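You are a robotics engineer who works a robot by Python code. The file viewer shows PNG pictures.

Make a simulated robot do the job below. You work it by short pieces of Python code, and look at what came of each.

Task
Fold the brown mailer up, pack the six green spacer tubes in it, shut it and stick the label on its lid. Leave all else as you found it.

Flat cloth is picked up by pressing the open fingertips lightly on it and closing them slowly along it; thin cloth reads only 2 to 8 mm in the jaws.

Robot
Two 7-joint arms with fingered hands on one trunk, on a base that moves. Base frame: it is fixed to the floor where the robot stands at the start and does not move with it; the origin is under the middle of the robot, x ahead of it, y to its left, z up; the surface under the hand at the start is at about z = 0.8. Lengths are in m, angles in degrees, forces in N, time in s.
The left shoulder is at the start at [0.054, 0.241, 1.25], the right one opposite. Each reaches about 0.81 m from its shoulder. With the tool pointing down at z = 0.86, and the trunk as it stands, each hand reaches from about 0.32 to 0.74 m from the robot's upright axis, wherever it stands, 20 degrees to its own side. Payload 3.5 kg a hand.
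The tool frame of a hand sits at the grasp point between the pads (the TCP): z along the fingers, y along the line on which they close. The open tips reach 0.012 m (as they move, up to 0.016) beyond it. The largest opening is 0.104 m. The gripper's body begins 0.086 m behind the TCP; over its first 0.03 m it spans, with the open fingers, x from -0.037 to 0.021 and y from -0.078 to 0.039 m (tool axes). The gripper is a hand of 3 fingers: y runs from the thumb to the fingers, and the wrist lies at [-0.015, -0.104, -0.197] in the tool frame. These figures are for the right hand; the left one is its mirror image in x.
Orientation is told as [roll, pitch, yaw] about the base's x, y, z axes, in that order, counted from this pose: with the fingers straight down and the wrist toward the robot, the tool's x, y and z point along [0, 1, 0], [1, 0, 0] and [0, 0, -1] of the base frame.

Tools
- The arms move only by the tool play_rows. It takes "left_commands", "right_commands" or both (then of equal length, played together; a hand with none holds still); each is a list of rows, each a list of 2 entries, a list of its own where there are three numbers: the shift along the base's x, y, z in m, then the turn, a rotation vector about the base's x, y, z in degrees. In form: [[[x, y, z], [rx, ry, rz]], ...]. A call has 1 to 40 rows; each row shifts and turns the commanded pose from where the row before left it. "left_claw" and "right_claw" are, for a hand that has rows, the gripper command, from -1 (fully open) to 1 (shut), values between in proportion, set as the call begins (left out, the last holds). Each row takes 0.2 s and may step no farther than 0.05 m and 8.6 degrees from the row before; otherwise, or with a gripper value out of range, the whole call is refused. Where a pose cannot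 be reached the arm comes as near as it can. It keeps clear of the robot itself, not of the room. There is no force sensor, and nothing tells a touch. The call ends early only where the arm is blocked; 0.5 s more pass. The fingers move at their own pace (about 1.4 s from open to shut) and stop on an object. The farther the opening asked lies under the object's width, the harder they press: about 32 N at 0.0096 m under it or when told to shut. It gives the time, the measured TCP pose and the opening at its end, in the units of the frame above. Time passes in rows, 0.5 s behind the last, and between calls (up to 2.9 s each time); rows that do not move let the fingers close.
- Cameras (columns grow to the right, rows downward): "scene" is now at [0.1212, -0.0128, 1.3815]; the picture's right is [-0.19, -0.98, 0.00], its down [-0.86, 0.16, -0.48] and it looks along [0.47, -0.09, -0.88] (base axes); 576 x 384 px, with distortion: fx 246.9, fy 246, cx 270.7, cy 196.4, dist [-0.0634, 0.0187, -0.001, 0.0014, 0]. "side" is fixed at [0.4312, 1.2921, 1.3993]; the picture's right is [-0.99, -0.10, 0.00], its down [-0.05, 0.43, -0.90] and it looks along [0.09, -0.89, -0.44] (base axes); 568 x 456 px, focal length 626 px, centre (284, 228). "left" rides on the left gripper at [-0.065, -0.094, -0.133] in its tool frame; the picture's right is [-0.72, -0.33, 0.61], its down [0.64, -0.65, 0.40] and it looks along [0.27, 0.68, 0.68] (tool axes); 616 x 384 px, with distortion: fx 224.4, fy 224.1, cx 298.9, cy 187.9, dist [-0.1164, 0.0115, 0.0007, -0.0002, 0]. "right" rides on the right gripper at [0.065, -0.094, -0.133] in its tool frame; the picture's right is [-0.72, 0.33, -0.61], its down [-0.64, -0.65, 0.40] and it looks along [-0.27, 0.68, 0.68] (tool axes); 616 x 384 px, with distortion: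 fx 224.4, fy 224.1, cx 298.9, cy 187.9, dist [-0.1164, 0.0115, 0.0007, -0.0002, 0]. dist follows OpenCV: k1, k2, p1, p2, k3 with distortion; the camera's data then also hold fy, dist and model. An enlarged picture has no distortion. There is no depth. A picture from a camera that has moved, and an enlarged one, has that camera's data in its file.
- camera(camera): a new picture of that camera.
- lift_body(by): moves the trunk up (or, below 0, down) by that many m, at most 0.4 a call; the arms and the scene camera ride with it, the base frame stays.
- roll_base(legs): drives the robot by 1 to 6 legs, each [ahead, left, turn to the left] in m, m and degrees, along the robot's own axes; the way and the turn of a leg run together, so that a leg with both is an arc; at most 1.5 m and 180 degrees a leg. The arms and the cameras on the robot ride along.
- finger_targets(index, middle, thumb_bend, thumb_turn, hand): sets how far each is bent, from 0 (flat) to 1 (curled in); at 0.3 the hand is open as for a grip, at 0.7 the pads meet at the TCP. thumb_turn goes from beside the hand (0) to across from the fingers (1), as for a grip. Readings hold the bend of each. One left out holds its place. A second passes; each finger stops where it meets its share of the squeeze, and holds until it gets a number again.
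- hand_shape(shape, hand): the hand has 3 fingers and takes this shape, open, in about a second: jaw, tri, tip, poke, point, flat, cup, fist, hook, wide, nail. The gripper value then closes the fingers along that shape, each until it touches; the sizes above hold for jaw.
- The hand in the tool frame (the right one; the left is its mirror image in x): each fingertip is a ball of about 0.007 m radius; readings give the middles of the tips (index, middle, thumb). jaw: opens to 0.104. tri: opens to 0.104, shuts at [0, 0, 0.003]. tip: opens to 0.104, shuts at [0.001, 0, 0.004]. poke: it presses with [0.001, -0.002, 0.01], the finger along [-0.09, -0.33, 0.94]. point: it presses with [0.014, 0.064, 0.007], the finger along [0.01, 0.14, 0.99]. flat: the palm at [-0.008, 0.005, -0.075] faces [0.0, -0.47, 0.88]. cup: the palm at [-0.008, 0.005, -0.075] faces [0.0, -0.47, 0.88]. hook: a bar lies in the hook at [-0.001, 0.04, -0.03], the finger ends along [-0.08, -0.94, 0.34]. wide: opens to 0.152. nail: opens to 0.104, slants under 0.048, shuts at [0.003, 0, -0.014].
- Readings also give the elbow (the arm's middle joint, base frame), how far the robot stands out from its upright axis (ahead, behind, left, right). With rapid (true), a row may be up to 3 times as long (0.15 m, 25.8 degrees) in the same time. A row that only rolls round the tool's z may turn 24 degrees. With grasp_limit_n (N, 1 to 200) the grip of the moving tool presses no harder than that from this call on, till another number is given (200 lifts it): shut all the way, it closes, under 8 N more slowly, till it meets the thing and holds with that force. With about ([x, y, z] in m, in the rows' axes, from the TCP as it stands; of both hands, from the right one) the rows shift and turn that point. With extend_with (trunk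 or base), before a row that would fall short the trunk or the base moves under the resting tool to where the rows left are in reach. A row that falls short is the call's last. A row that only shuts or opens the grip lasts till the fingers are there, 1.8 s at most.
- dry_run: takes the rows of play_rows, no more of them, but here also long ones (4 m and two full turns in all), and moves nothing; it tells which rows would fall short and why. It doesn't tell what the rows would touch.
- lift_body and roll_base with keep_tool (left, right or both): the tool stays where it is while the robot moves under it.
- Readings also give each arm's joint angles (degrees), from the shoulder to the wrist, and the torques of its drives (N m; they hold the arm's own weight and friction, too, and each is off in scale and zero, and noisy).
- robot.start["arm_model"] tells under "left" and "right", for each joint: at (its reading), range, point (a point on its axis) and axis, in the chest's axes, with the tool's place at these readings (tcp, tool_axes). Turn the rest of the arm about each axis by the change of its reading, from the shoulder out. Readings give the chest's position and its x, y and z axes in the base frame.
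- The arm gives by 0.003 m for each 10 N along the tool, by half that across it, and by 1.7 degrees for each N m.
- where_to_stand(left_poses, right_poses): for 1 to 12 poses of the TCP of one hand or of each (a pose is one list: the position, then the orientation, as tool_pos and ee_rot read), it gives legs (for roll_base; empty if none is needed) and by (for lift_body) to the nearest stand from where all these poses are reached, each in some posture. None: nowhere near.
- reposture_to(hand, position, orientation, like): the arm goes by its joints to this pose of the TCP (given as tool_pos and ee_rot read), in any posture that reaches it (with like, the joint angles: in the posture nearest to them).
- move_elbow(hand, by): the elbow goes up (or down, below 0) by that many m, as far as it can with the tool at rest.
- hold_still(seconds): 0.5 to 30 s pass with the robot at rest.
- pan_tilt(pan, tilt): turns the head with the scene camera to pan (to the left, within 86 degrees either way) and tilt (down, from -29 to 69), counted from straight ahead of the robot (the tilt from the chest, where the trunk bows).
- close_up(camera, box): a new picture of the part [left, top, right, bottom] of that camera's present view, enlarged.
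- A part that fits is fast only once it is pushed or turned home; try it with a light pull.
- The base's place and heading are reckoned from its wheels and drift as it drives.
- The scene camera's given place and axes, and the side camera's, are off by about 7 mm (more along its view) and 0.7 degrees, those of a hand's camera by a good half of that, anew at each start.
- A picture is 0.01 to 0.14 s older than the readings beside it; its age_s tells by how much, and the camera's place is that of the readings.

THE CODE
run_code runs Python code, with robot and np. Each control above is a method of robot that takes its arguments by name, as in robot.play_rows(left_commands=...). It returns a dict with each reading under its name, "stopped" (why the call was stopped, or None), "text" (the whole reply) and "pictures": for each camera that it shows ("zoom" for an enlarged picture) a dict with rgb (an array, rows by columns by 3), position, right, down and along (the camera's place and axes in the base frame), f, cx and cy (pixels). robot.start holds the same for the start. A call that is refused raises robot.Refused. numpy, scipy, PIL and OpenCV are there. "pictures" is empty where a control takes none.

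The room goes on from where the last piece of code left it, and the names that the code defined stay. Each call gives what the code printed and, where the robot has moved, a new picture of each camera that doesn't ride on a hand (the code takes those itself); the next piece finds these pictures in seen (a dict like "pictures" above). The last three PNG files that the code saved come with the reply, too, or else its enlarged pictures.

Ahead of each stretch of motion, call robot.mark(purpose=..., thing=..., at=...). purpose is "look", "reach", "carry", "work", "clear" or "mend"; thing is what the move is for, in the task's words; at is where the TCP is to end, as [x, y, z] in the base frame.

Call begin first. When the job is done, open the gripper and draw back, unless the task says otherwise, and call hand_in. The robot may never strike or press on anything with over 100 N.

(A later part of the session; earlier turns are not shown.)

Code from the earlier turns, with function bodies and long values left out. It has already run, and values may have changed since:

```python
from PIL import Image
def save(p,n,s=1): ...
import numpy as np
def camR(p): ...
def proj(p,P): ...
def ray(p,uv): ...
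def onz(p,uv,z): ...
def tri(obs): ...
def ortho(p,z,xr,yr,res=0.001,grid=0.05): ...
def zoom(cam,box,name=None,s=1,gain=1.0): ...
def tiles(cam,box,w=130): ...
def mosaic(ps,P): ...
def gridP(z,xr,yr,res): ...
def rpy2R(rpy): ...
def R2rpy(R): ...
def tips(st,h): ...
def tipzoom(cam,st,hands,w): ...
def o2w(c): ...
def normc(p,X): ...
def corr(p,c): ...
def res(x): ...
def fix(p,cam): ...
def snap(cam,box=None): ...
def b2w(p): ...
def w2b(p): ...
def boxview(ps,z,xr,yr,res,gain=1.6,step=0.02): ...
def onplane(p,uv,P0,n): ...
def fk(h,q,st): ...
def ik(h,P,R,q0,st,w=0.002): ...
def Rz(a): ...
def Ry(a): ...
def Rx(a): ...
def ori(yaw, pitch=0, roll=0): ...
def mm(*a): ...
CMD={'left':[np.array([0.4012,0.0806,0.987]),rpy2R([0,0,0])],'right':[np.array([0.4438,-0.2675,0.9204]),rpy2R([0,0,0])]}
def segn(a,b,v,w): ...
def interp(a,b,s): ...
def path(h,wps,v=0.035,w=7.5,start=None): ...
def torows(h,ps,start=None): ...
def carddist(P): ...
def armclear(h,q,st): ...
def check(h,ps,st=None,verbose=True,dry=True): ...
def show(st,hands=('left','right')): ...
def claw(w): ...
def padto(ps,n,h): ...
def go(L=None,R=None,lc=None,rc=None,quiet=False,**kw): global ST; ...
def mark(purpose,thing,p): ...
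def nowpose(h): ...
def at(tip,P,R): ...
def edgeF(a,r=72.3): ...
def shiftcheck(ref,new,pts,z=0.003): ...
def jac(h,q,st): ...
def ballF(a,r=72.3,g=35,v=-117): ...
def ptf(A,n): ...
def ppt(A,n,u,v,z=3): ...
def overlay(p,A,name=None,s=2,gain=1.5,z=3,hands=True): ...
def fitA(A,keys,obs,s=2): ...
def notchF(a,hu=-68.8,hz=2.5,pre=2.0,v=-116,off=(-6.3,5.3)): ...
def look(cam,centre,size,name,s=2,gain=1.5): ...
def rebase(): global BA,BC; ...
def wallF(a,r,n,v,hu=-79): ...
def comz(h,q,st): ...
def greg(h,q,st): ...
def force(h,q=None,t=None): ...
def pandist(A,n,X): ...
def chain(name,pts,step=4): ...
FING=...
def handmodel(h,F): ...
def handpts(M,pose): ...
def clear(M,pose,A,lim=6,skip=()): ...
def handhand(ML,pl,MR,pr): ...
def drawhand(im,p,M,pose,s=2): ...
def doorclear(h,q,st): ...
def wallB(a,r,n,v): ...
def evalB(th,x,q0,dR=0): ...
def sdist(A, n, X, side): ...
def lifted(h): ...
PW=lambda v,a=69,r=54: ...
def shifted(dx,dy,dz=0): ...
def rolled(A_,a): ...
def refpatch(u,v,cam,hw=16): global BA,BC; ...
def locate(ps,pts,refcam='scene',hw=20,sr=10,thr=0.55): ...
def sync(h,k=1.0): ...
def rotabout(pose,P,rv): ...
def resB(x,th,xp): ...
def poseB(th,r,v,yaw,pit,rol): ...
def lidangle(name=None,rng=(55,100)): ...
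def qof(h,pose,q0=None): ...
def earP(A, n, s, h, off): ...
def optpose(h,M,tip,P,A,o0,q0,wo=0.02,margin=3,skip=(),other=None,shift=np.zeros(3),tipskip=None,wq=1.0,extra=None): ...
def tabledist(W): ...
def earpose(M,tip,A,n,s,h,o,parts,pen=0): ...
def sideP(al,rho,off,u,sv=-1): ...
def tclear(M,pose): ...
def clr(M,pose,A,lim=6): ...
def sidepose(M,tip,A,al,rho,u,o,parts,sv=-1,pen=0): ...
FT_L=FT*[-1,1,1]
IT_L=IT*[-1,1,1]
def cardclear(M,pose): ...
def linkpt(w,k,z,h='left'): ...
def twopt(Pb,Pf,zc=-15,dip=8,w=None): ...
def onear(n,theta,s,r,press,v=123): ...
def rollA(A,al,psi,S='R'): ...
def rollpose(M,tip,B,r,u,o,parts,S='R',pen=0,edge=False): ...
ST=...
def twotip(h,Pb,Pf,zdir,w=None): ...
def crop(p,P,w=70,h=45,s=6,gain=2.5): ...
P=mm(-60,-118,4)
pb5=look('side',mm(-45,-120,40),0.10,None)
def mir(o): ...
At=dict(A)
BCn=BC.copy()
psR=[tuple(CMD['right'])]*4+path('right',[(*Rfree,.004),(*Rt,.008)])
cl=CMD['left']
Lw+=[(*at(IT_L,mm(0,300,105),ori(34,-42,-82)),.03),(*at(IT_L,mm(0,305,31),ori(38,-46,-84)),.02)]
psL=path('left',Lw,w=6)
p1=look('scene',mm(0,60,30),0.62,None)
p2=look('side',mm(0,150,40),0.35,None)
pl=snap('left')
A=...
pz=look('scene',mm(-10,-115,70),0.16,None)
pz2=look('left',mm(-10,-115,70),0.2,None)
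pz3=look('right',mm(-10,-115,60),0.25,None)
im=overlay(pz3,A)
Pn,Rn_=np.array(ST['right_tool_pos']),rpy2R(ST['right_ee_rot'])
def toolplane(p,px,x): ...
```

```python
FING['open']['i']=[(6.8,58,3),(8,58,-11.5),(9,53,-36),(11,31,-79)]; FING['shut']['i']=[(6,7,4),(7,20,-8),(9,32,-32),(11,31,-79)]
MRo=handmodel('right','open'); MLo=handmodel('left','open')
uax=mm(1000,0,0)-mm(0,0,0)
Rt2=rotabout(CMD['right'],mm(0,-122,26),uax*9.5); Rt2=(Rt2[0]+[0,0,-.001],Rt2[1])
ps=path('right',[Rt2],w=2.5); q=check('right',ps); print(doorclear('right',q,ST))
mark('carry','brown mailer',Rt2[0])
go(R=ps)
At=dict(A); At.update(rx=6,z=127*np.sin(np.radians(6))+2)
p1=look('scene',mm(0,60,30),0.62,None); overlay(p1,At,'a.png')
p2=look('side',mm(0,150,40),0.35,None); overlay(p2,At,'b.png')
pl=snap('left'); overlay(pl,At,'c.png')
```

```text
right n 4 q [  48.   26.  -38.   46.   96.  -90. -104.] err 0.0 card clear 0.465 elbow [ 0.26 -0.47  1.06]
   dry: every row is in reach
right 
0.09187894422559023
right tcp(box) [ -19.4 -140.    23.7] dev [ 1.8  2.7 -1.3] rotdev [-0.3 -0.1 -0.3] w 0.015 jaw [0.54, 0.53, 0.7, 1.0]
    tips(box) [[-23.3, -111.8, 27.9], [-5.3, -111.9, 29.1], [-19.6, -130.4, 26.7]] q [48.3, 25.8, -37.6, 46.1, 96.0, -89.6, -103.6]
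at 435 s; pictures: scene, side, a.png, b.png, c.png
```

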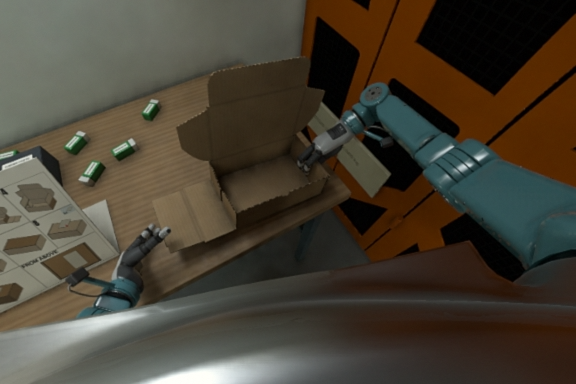

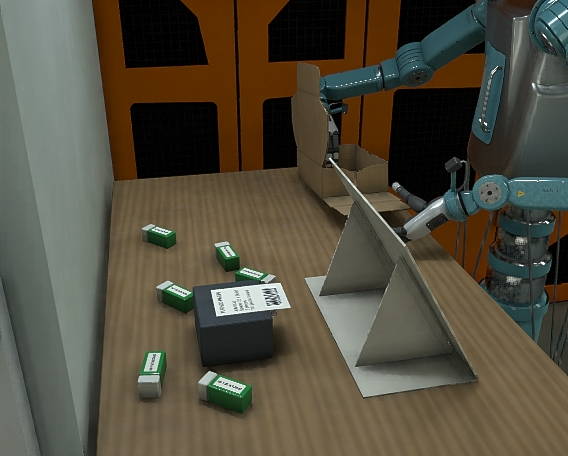

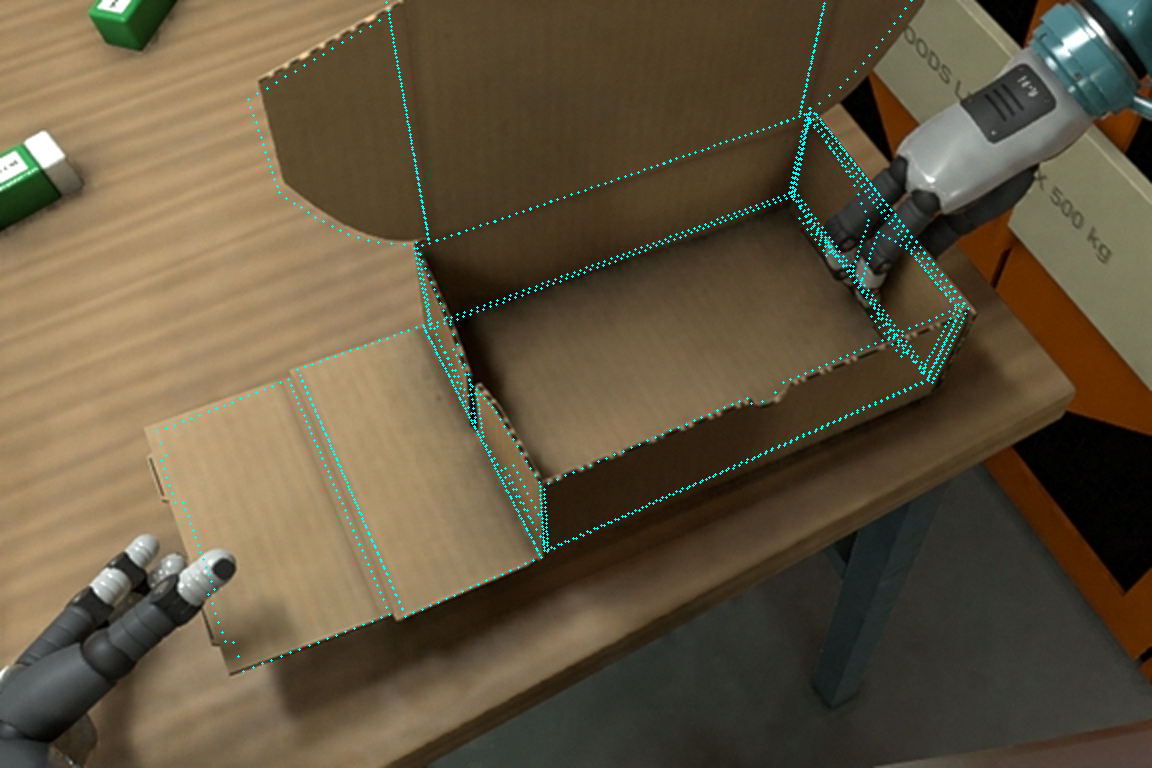

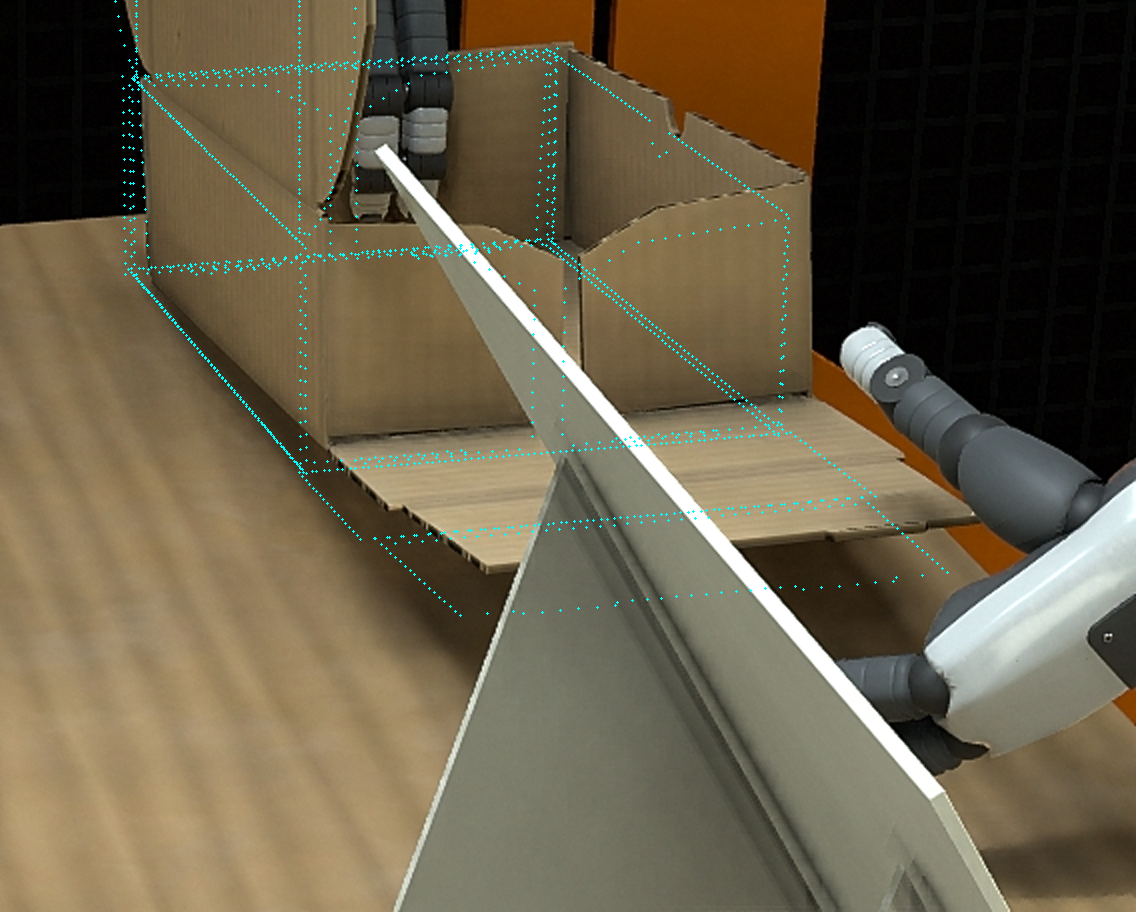

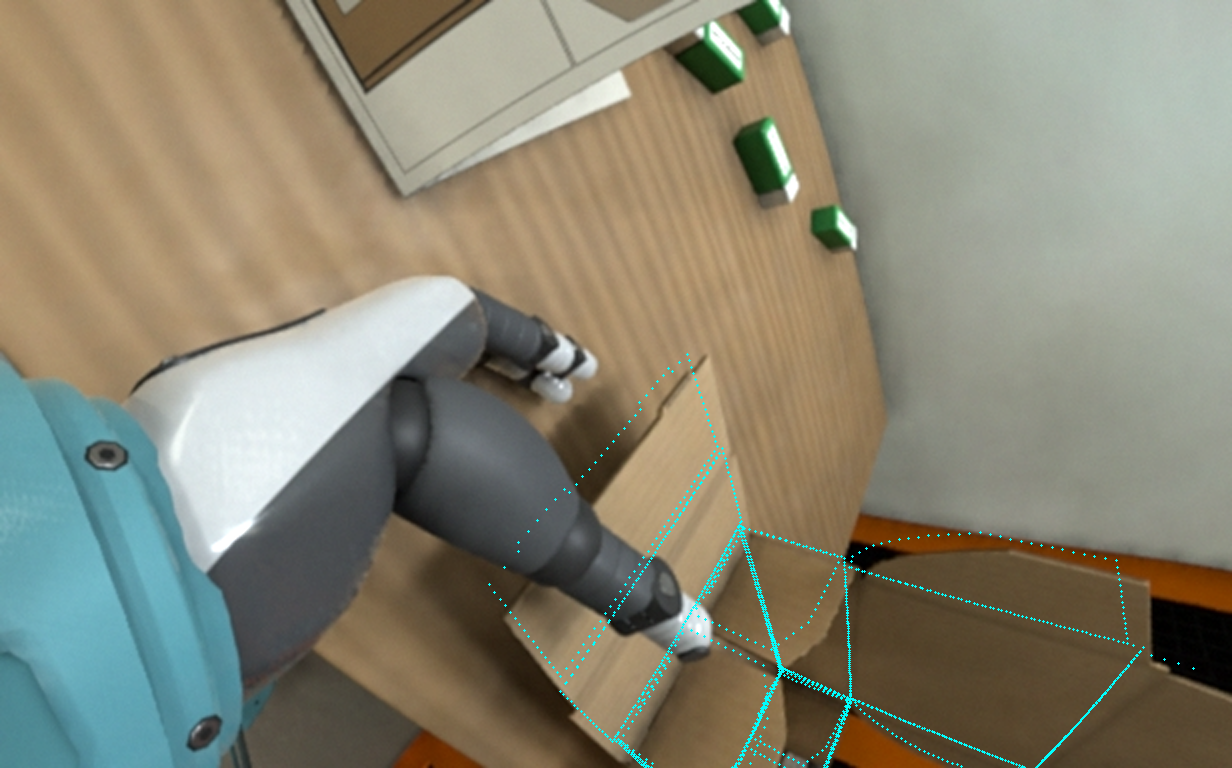

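```python
Lin=at(IT_L,mm(4,254,31),ori(35,-46,-84))
psL=path('left',[Lin],v=0.013); check('left',psL)
mark('reach','left side flap of the mailer',Lin[0])
go(L=psL)
Rb=rotabout(CMD['right'],mm(-6,-122,26),uax*-12); Rb=(Rb[0]+[0,0,-.002],Rb[1])
M9=handmodel('right',0.09); tip9=(linkpt(0.09,'m',4,'right')+linkpt(0.09,'i',3,'right'))/2000
Rf=at(tip9,mm(-12,-62,11),ori(88,-8,0)); print(clr(M9,Rf,A,15))
ps=path('right',[Rb],w=3); check('right',ps+[Rf])
mark('carry','brown mailer',Rb[0])
go(R=ps)
At=dict(A); At.update(rx=5,z=127*np.sin(np.radians(5)))
p1=look('scene',mm(0,60,30),0.62,None); overlay(p1,At,'a.png')
p2=look('side',mm(0,150,40),0.35,None); overlay(p2,At,'b.png')
```

```text
left n 4 q [-34.  14. -14. 125. -13. -24. 144.] err 0.0 card clear 0.055 elbow [-0.11  0.2   1.  ]
   dry: every row is in reach
left 
left tcp(box) [-32.8 232.3  68.8] dev [2.1 1.  0.6] rotdev [-0.1  0.   0.1] w 0.101 jaw [0.3, 0.3, 0.15, 0.97]
    tips(box) [[4.6, 254.6, 30.8], [-4.0, 248.6, 17.7], [-66.8, 207.2, 112.0]] q [-33.5, 13.9, -14.5, 125.3, -13.6, -24.7, 144.6]
{'index/base': 1.4, 'middle/base': 0.5, 'thumb/oR': 10.1, 'thumb/sR': 10.6, 'table': 3.5}
right n 5 q [ 47.  27. -48.  72.  75. -82. -79.] err 0.0 card clear 0.433 elbow [ 0.25 -0.47  1.06]
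   dry: every row is in reach
right 
right tcp(box) [ -19.2 -141.6   27. ] dev [ 2.1  0.9 -0.3] rotdev [ 0.3  0.  -0.3] w 0.0151 jaw [0.55, 0.54, 0.7, 1.0]
    tips(box) [[-21.9, -113.6, 26.7], [-6.0, -112.7, 27.2], [-19.7, -133.2, 27.9]] q [47.0, 30.4, -43.3, 62.2, 89.7, -83.2, -91.5]
at 437 s; pictures: scene, side, a.png, b.png
```

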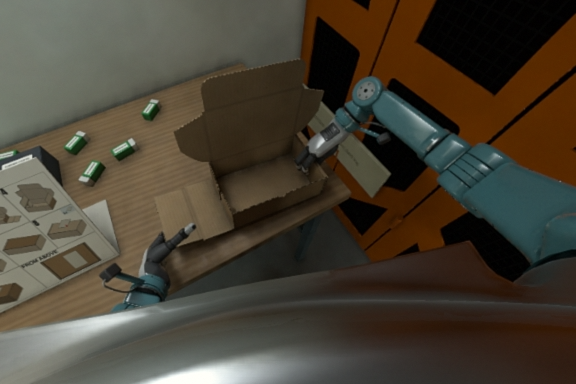

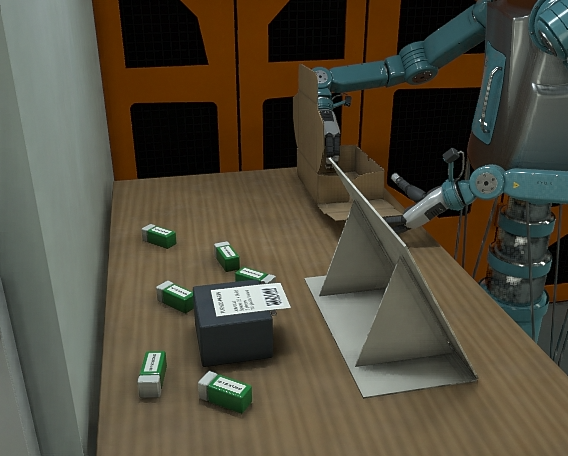

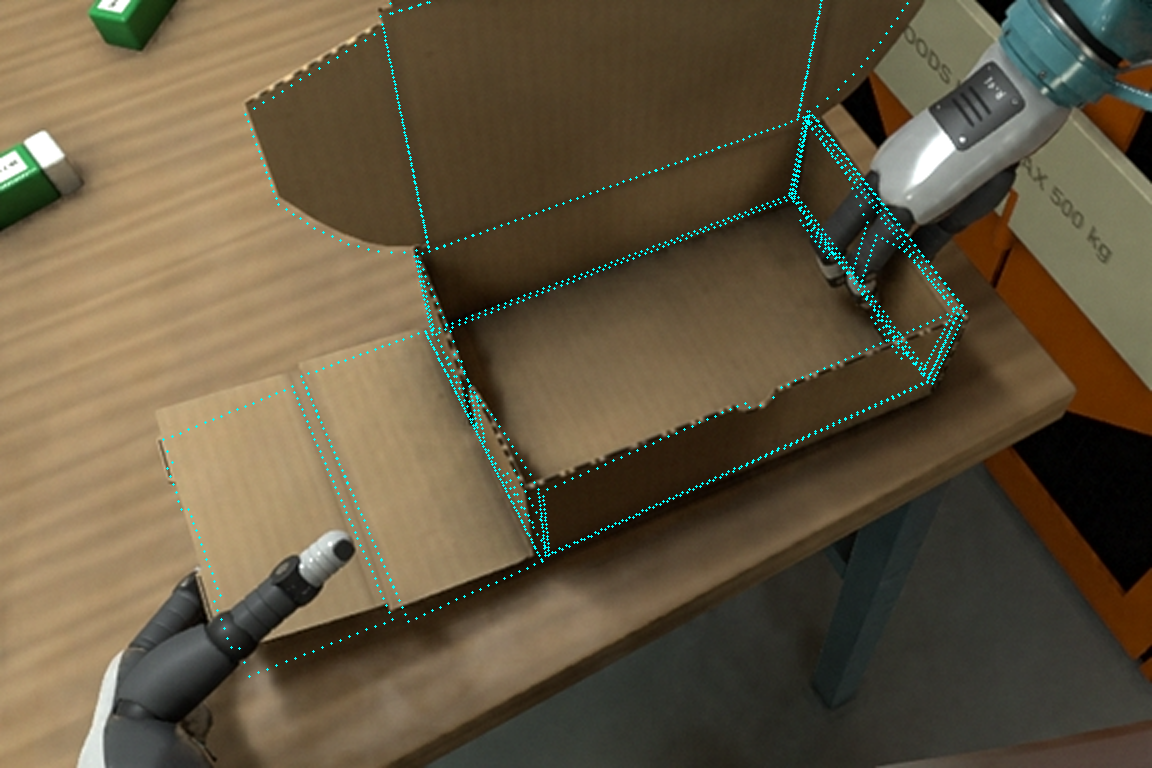

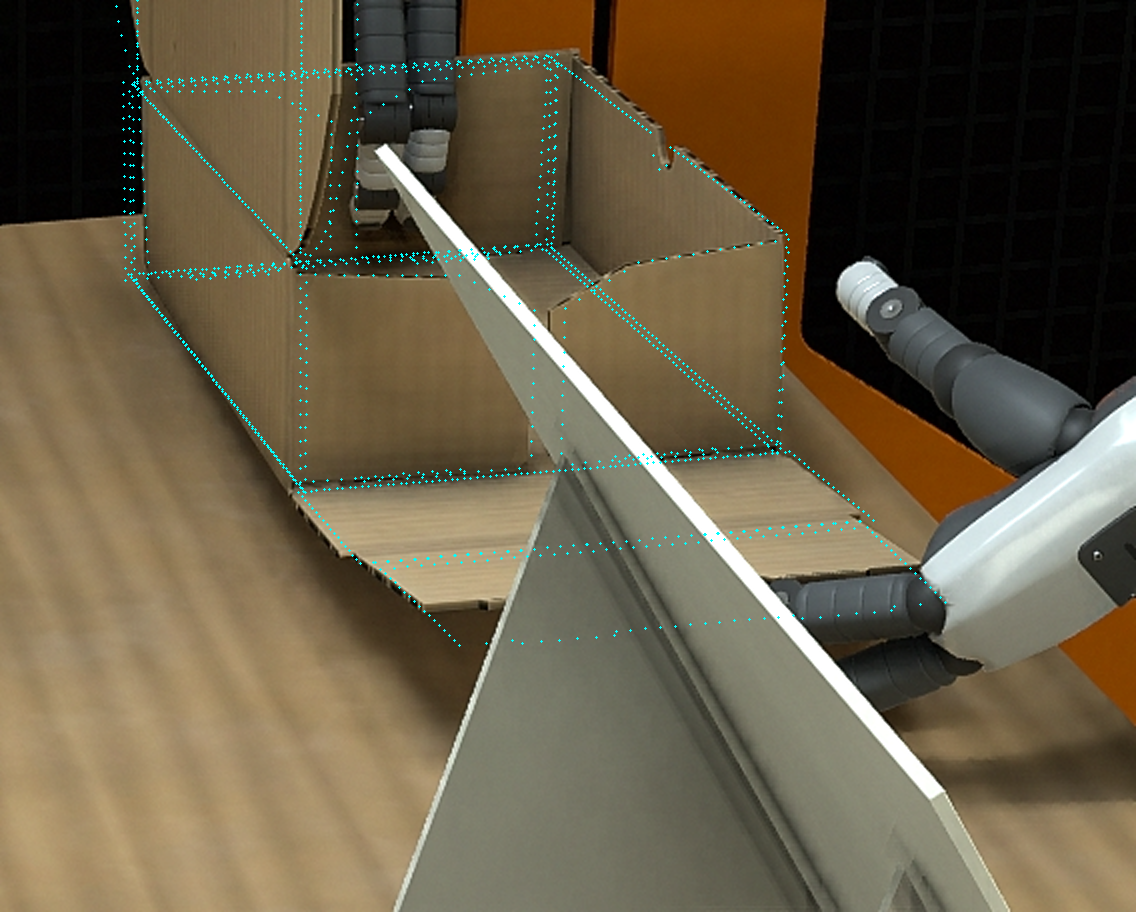

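```python
Rf=at(tip9,mm(-16,-62,11),ori(88,-8,0))
ps=[tuple(CMD['right'])]*3+path('right',[(Rf[0]+[0,0,.012],Rf[1],.008),(Rf[0]+[0,0,-.012],Rf[1],.006)],w=3.5)
check('right',ps)
mark('work','floor of the mailer',Rf[0])
go(R=ps,rc=claw(0.09))
print(force('right'),force('left'))
B=rollA(A,16,10,'L')
p1=look('scene',mm(0,60,30),0.62,None); overlay(p1,B,'a.png')
p2=look('side',mm(0,150,40),0.35,None); overlay(p2,B,'b.png')
pb6=look('side',mm(-45,-120,40),0.10,None)
Image.fromarray(np.vstack([crop(pb5,P,70,22,8),crop(pb6,mm(-60,-118,4),70,22,8)])).save('c.png')
```

```text
right n 11 q [ 47.  28. -51.  72.  76. -80. -79.] err 0.0 card clear 0.433 elbow [ 0.25 -0.47  1.06]
   dry: every row is in reach
right 
right tcp(box) [ -17.4 -108.5   19.2] dev [2.5 3.7 9.6] rotdev [ 1.9 -0.3  0.2] w 0.0853 jaw [0.35, 0.37, 0.35, 0.98]
    tips(box) [[-21.5, -53.6, 12.4], [-6.0, -59.0, 11.1], [-19.3, -161.2, 21.2]] q [47.6, 28.3, -49.9, 71.9, 78.0, -80.3, -80.0]
[  1.7   0.  -21.5] [ 9.7 -4.9 -2.8]
at 441 s; pictures: scene, side, a.png, b.png, c.png
```

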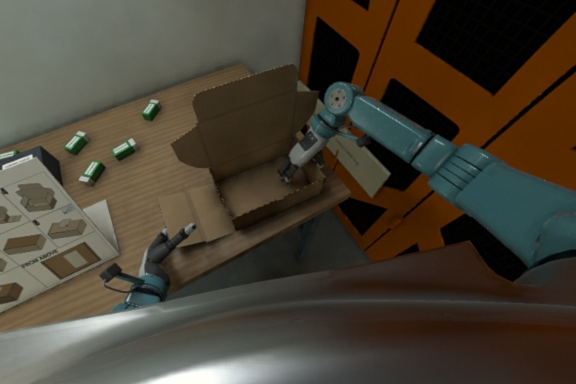

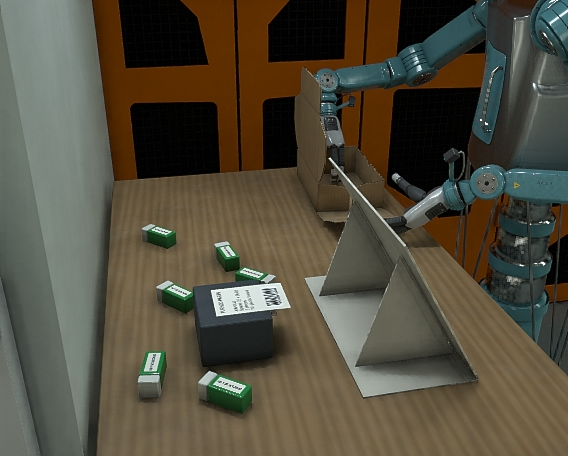

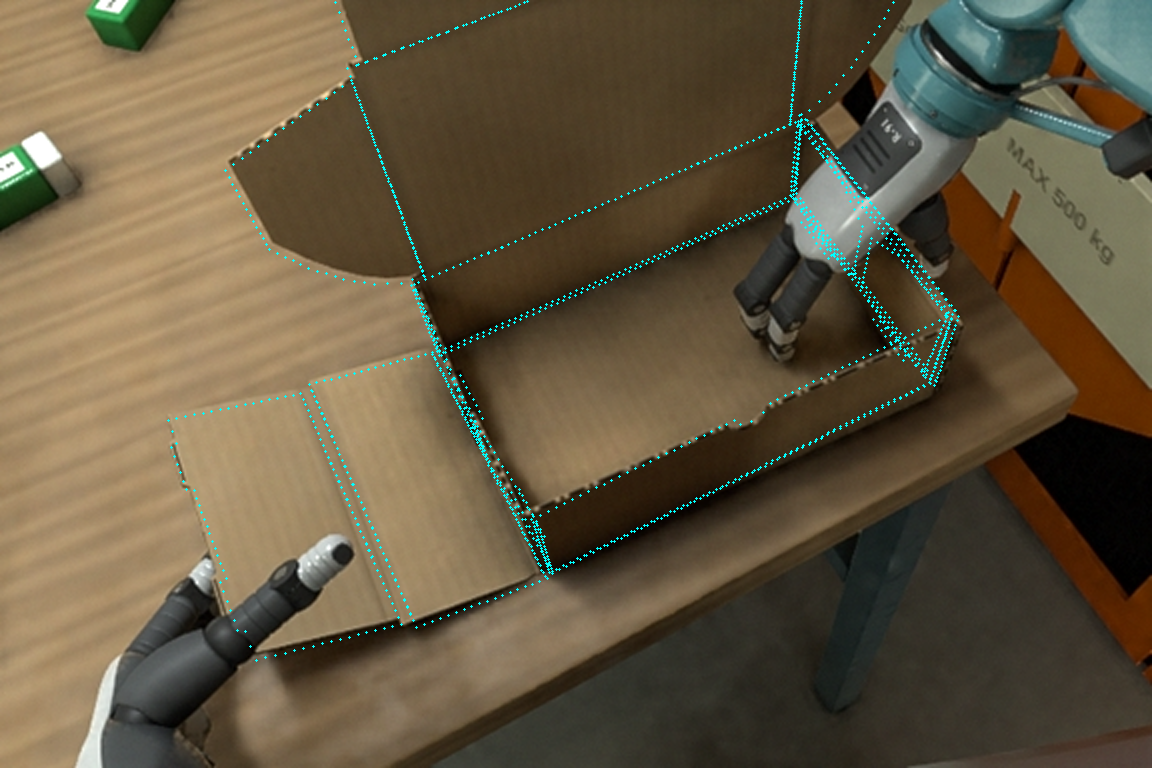

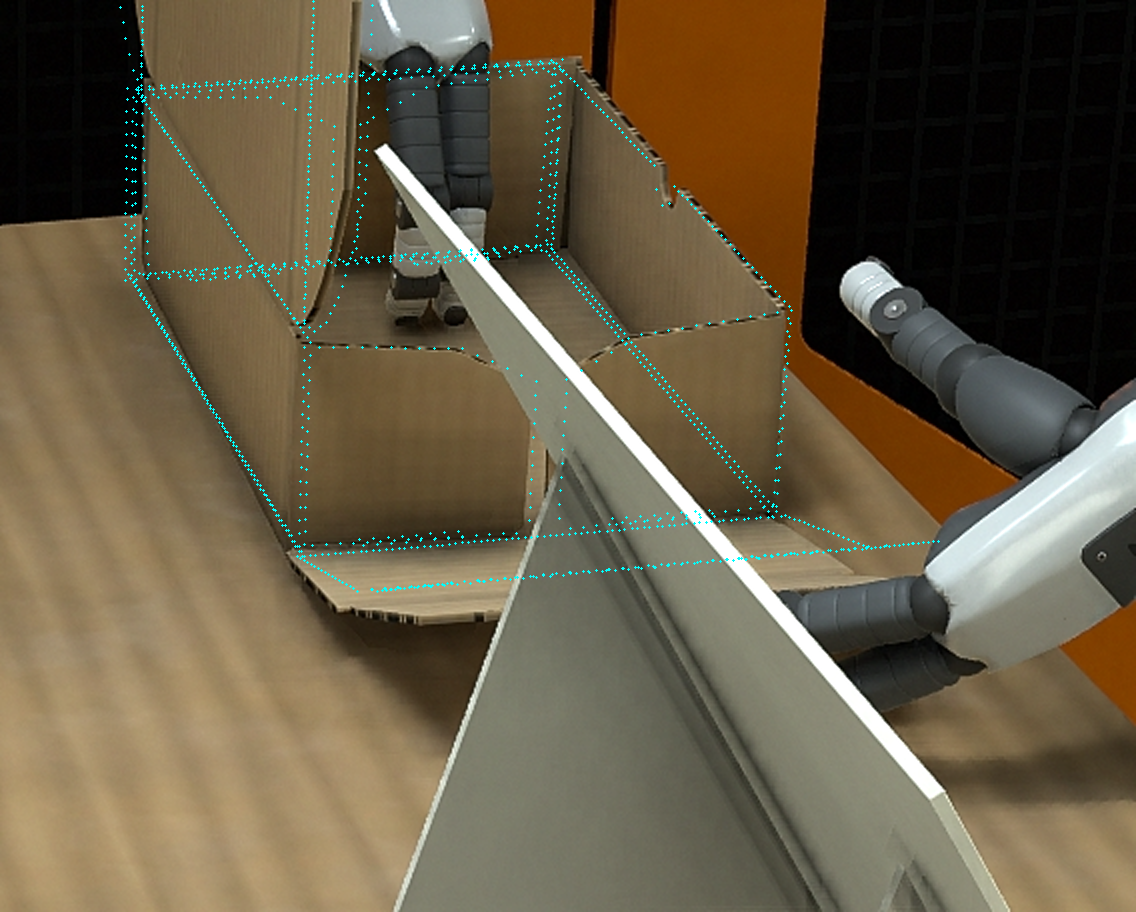

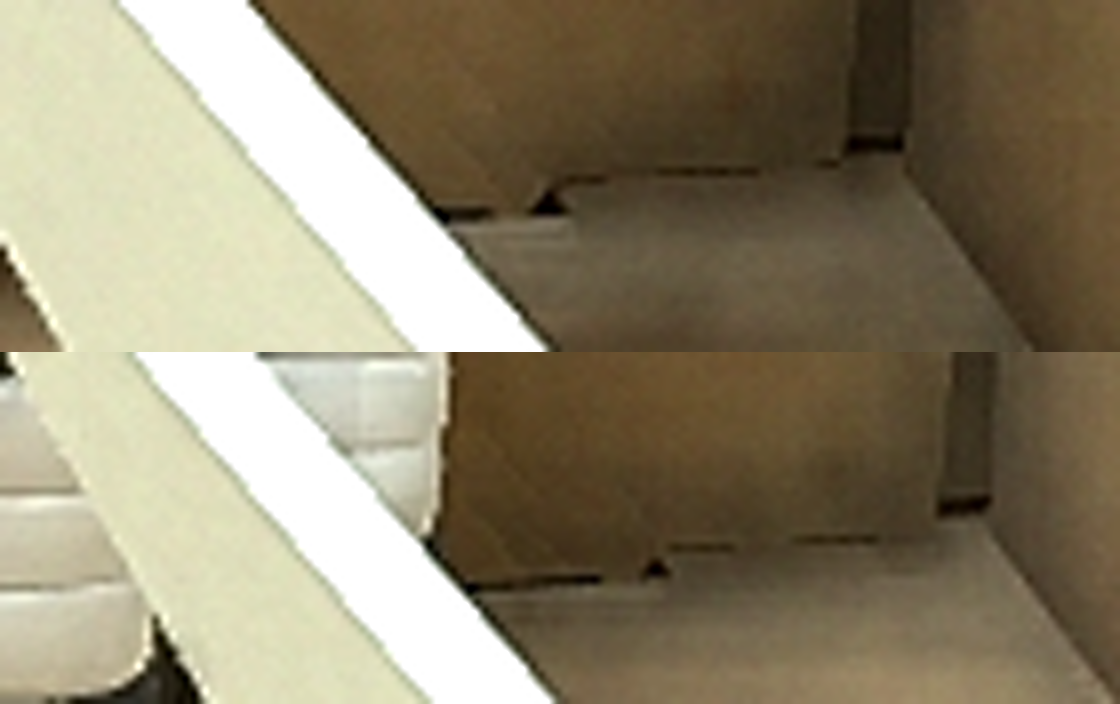

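```python
B=rollA(A,12,10,'L')
B=fitA(B,['u','v','yaw','oL','iL'],[(p1,'iL',(72.6,275.3),(168,416)),(p1,'oL',(80.5,198.3),(307,381)),(p1,'oL',(-80.5,198.3),(404,621)),(p2,'oL',(80.5,198.3),(338,607)),(p2,'iL',(72.6,275.3),(418,616)),(p1,'oR',(-80.5,-198.3),(957,324)),(p2,'oR',(-80.5,-198.3),(581,60)),(p2,'F',(-151.3,122.3),(779,313)),(p1,'F',(-151.3,122.3),(524,513))])
A=B; rebase(); overlay(p1,A,'a.png'); overlay(p2,A,'b.png')
print((w2b(tips(ST,'left'))*1000).round(1))
q=np.array(ST['left_joint angles']); planSL=[]; UL=0
for al,rho,o in [(26,126,(32,-42,-80)),(38,126,(20,-33,-70)),(51,127,(2,-20,-54)),(64,128,(-22,-6,-36)),(78,130,(-48,5,-18)),(90,131,(-70,10,-5))]:
    B=rollA(A,al-3,8,'L')
    p,off=rollpose(MLo,FT_L,B,rho-79,UL-al/12,o,['index','middle'],S='L'); planSL.append(p)
    q,e=qof('left',p,q); print(al,round(off,1),q.round(),round(e,1),clr(MLo,p,B,14),cardclear(MLo,p),round(armclear('left',q,ST)[0],3),(w2b(p[0]+p[1]@FT_L)*1000).round())
planL=[]
for al,psi,r,o in [(90,30,54,(-82,8,0)),(90,52,54,(-90,5,0)),(90,72,54,(-90,2,0)),(90,92,55,(-90,0,0))]:
    B=rollA(A,al,psi,'L'); pose,off=rollpose(MLo,FT_L,B,r,-10,o,['index','middle'],S='L'); q,e=qof('left',pose,q); planL.append(pose)
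ps=path('left',planSL,v=0.012,w=6.5); check('left',ps+path('left',planL,start=ps[-1]))
```

```text
{'u': -0.2, 'v': 0.7, 'yaw': -2.0, 'oL': 11.8, 'iL': 6.0} res [0.3 1.4 1.4 1.1 0.7 0.7 1.5 0.7 1.5]
box at [ 0.4506 -0.1692] 15.850000000000001
[[ -4.3 254.4  30.4]
 [-13.5 247.   18.3]
 [-75.1 203.7 112.6]]
26 11.7 [-30.  24. -17. 130.  -8. -31. 142.] 0.0 {'index/iL': -0.0, 'middle/iL': 9.4} 105 0.088 [ -2. 245.  46.]
38 12.9 [-22.  43. -23. 134.   2. -36. 133.] 0.0 {'index/iL': 0.0, 'middle/iL': 11.9} 106 0.092 [ -3. 234.  69.]
51 14.9 [ -3.  60. -34. 137.  20. -40. 110.] 0.0 {'index/iL': 0.0} 116 0.111 [ -4. 219.  91.]
64 15.1 [ 17.  63. -46. 137.  37. -46.  74.] 0.0 {'index/iL': -0.0} 146 0.139 [ -5. 197. 111.]
78 12.5 [ 31.  61. -54. 134.  44. -48.  40.] 0.0 {'index/iL': -0.0, 'middle/iL': 8.2} 152 0.147 [ -7. 166. 127.]
90 9.5 [ 40.  57. -60. 129.  53. -45.  12.] 0.0 {'index/iL': 0.0, 'middle/iL': 2.6} 144 0.132 [ -8. 136. 133.]
left n 33 q [ 57.  38. -75. 109.  65. -54.  -9.] err 0.0 card clear 0.088 elbow [0.26 0.3  1.1 ]
   dry: every row is in reach
left
at 441 s; pictures: scene, side, a.png, b.png
```

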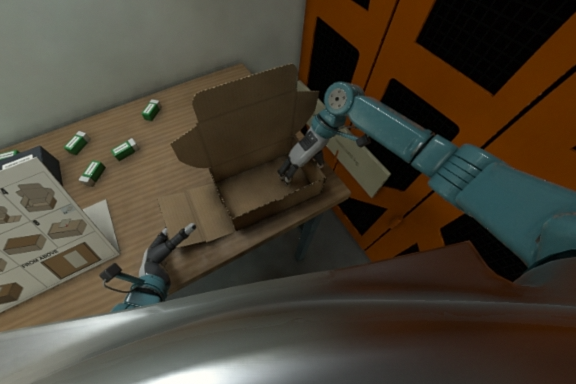

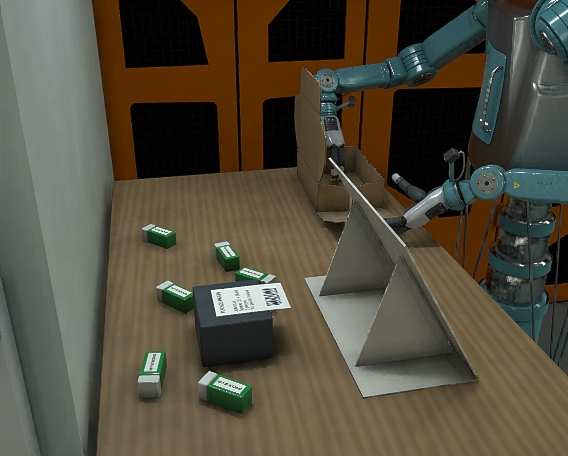

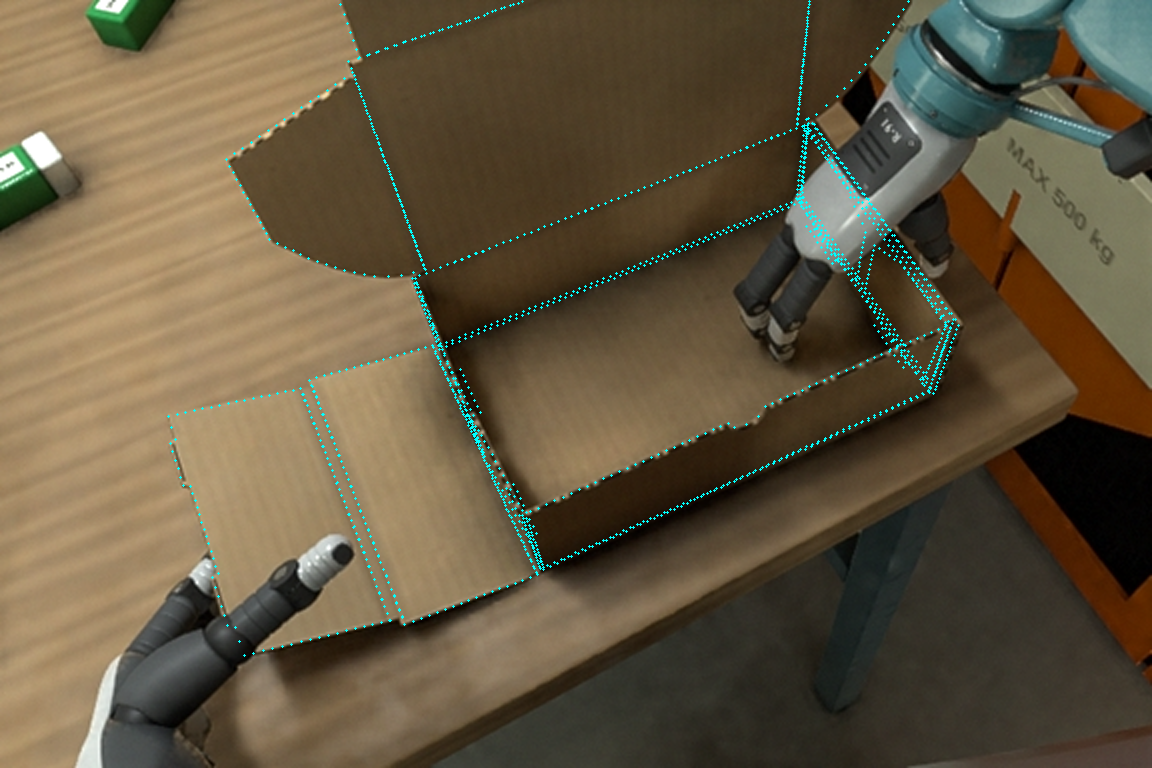

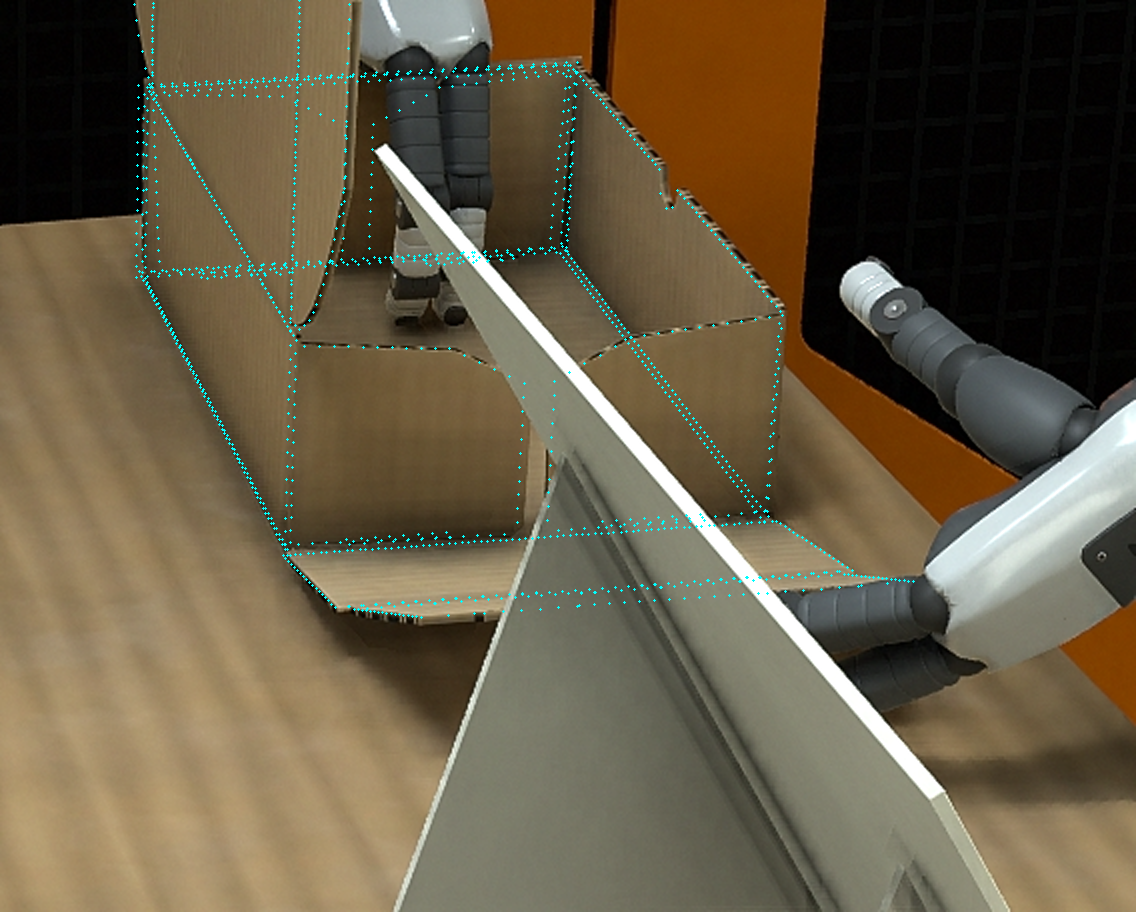

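```python
ps=path('left',planSL[:4],v=0.012,w=6.5)
mark('work','left side wall of the mailer',mm(-10,122,35))
go(L=ps)
B=rollA(A,61,8,'L'); B.update(eBL=88,eFL=88)
p1=look('scene',mm(0,130,50),0.4,None); overlay(p1,B,'a.png')
p2=look('side',mm(0,150,70),0.35,None); overlay(p2,B,'b.png')
pr=look('right',mm(0,120,50),0.3,None); overlay(pr,B,'c.png')
```

```text
left tcp(box) [-58.1 222.1 118.4] dev [ 0.4  3.6 -2.5] rotdev [-0.1 -0.2  0.2] w 0.0953 jaw [0.36, 0.3, 0.34, 0.98]
    tips(box) [[-15.4, 197.4, 112.5], [-1.5, 206.4, 102.2], [-114.1, 244.2, 123.5]] q [21.5, 65.7, -51.5, 136.2, 34.6, -42.7, 77.3]
at 451 s; pictures: scene, side, a.png, b.png, c.png
```

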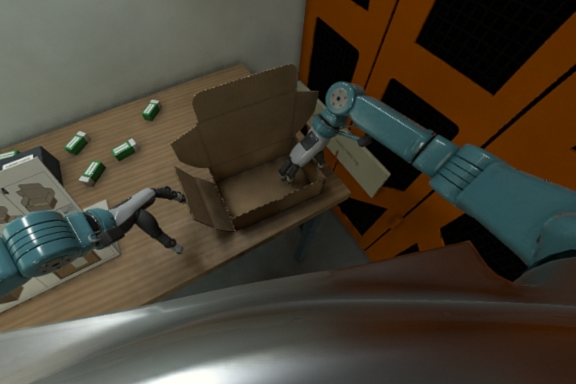

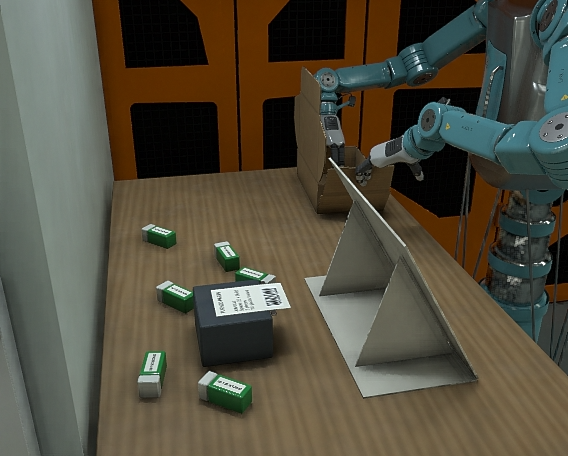

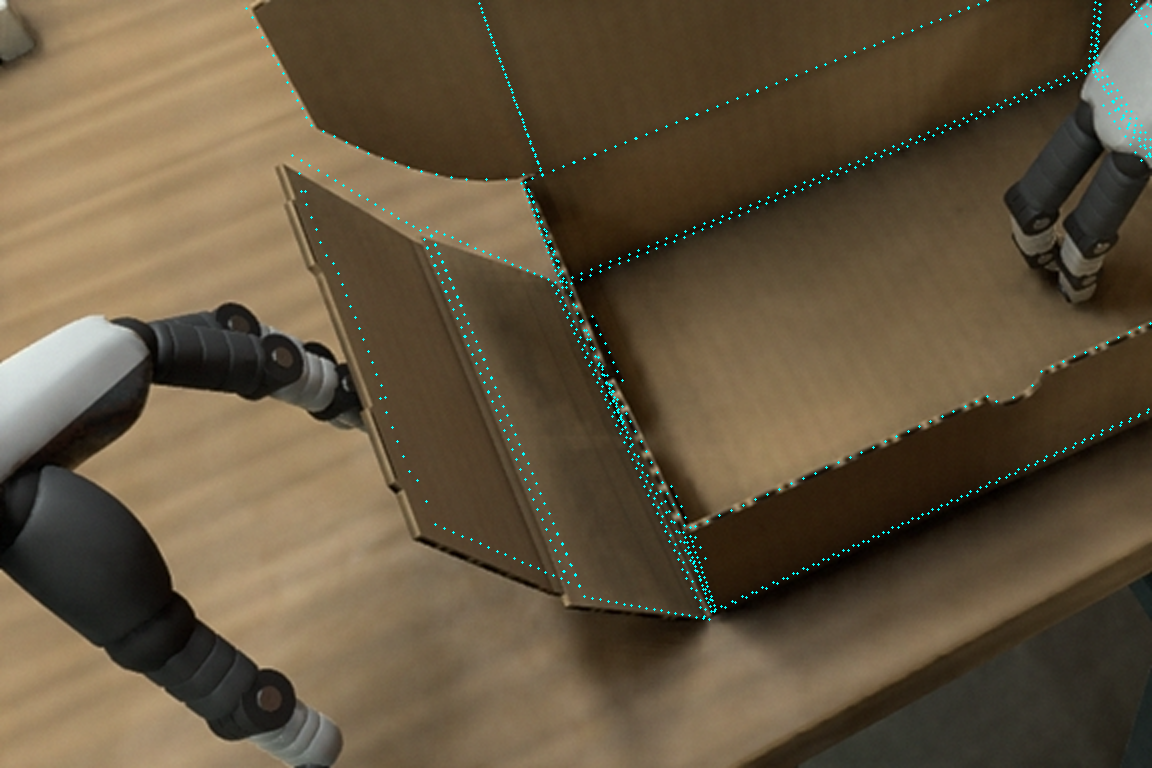

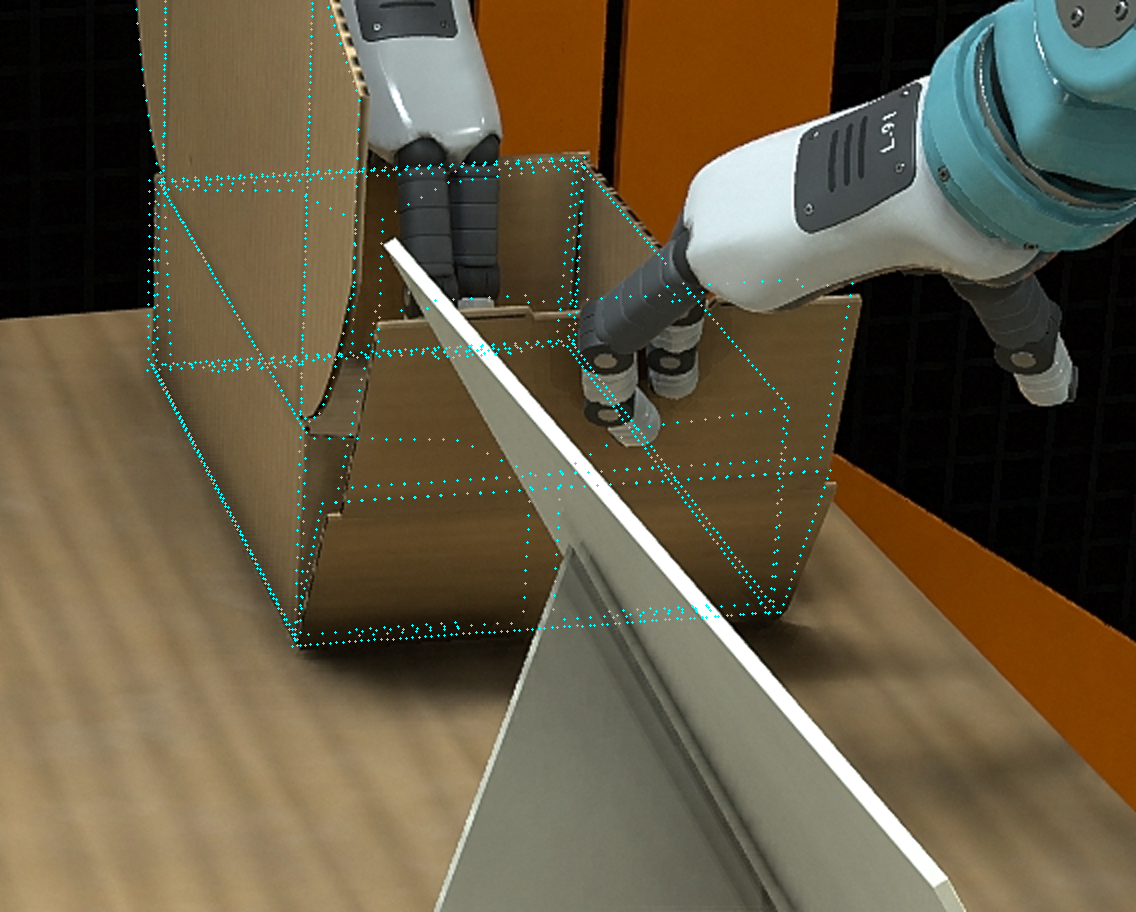

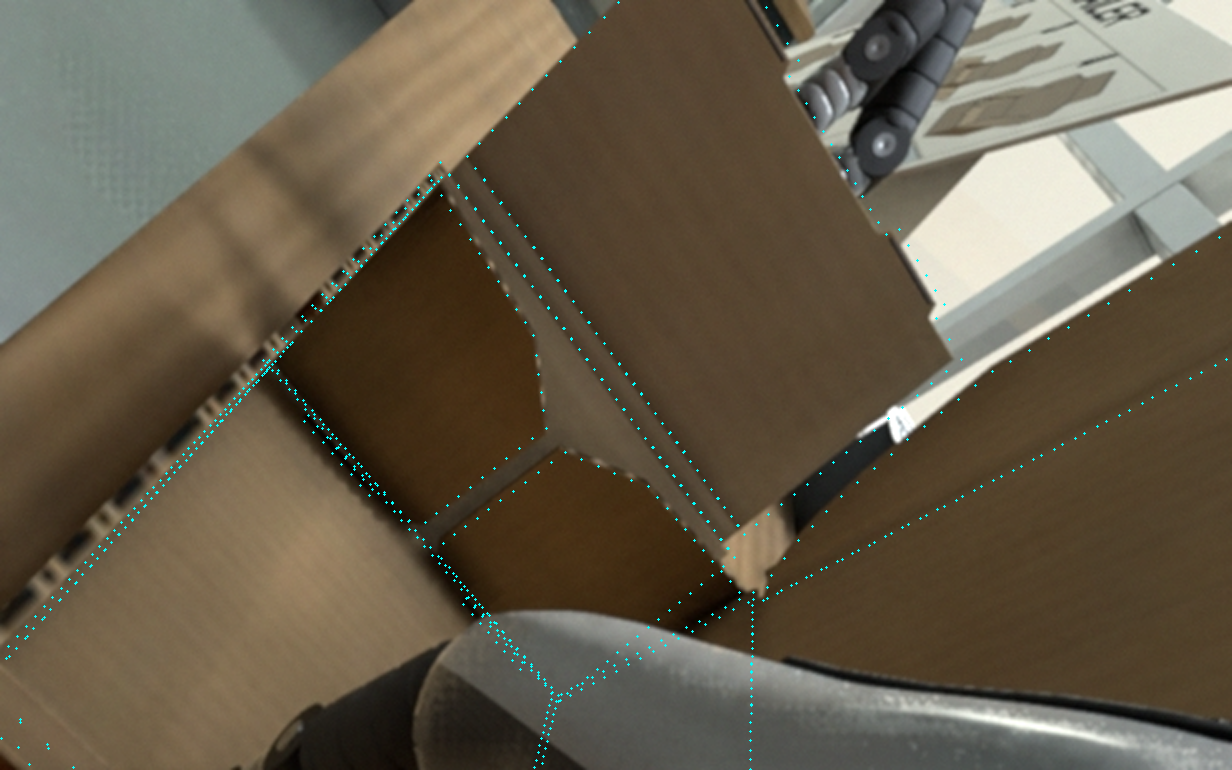

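```python
dn=mm(0,-2,1)-mm(0,0,0)
k=[(p[0]+dn,p[1]) for p in planSL[4:]+planL]+[(mm(-10,122.5,74),ori(-90,0,0))]
ps=path('left',k,v=0.013,w=6.5); check('left',ps)
go(L=ps)
B=rollA(A,90,104,'L'); B.update(eBL=90,eFL=90)
p1=look('scene',mm(0,100,50),0.35,None); overlay(p1,B,'a.png')
p2=look('side',mm(0,120,70),0.3,None); overlay(p2,B,'b.png')
pr=look('right',mm(0,100,50),0.3,None); overlay(pr,B,'c.png')
```

```text
left n 21 q [ 57.  38. -76. 106.  65. -51. -11.] err 0.0 card clear 0.100 elbow [0.26 0.29 1.1 ]
   dry: every row is in reach
left 
left tcp(box) [ -8.9 127.2  73.8] dev [ 1.1  4.7 -0.2] rotdev [-0.4 -0.1  0.2] w 0.0958 jaw [0.31, 0.29, 0.34, 0.97]
    tips(box) [[-15.8, 68.3, 70.6], [2.2, 66.2, 71.1], [-8.8, 187.6, 72.4]] q [57.6, 38.5, -77.7, 106.8, 65.2, -49.7, -10.3]
at 462 s; pictures: scene, side, a.png, b.png, c.png
```

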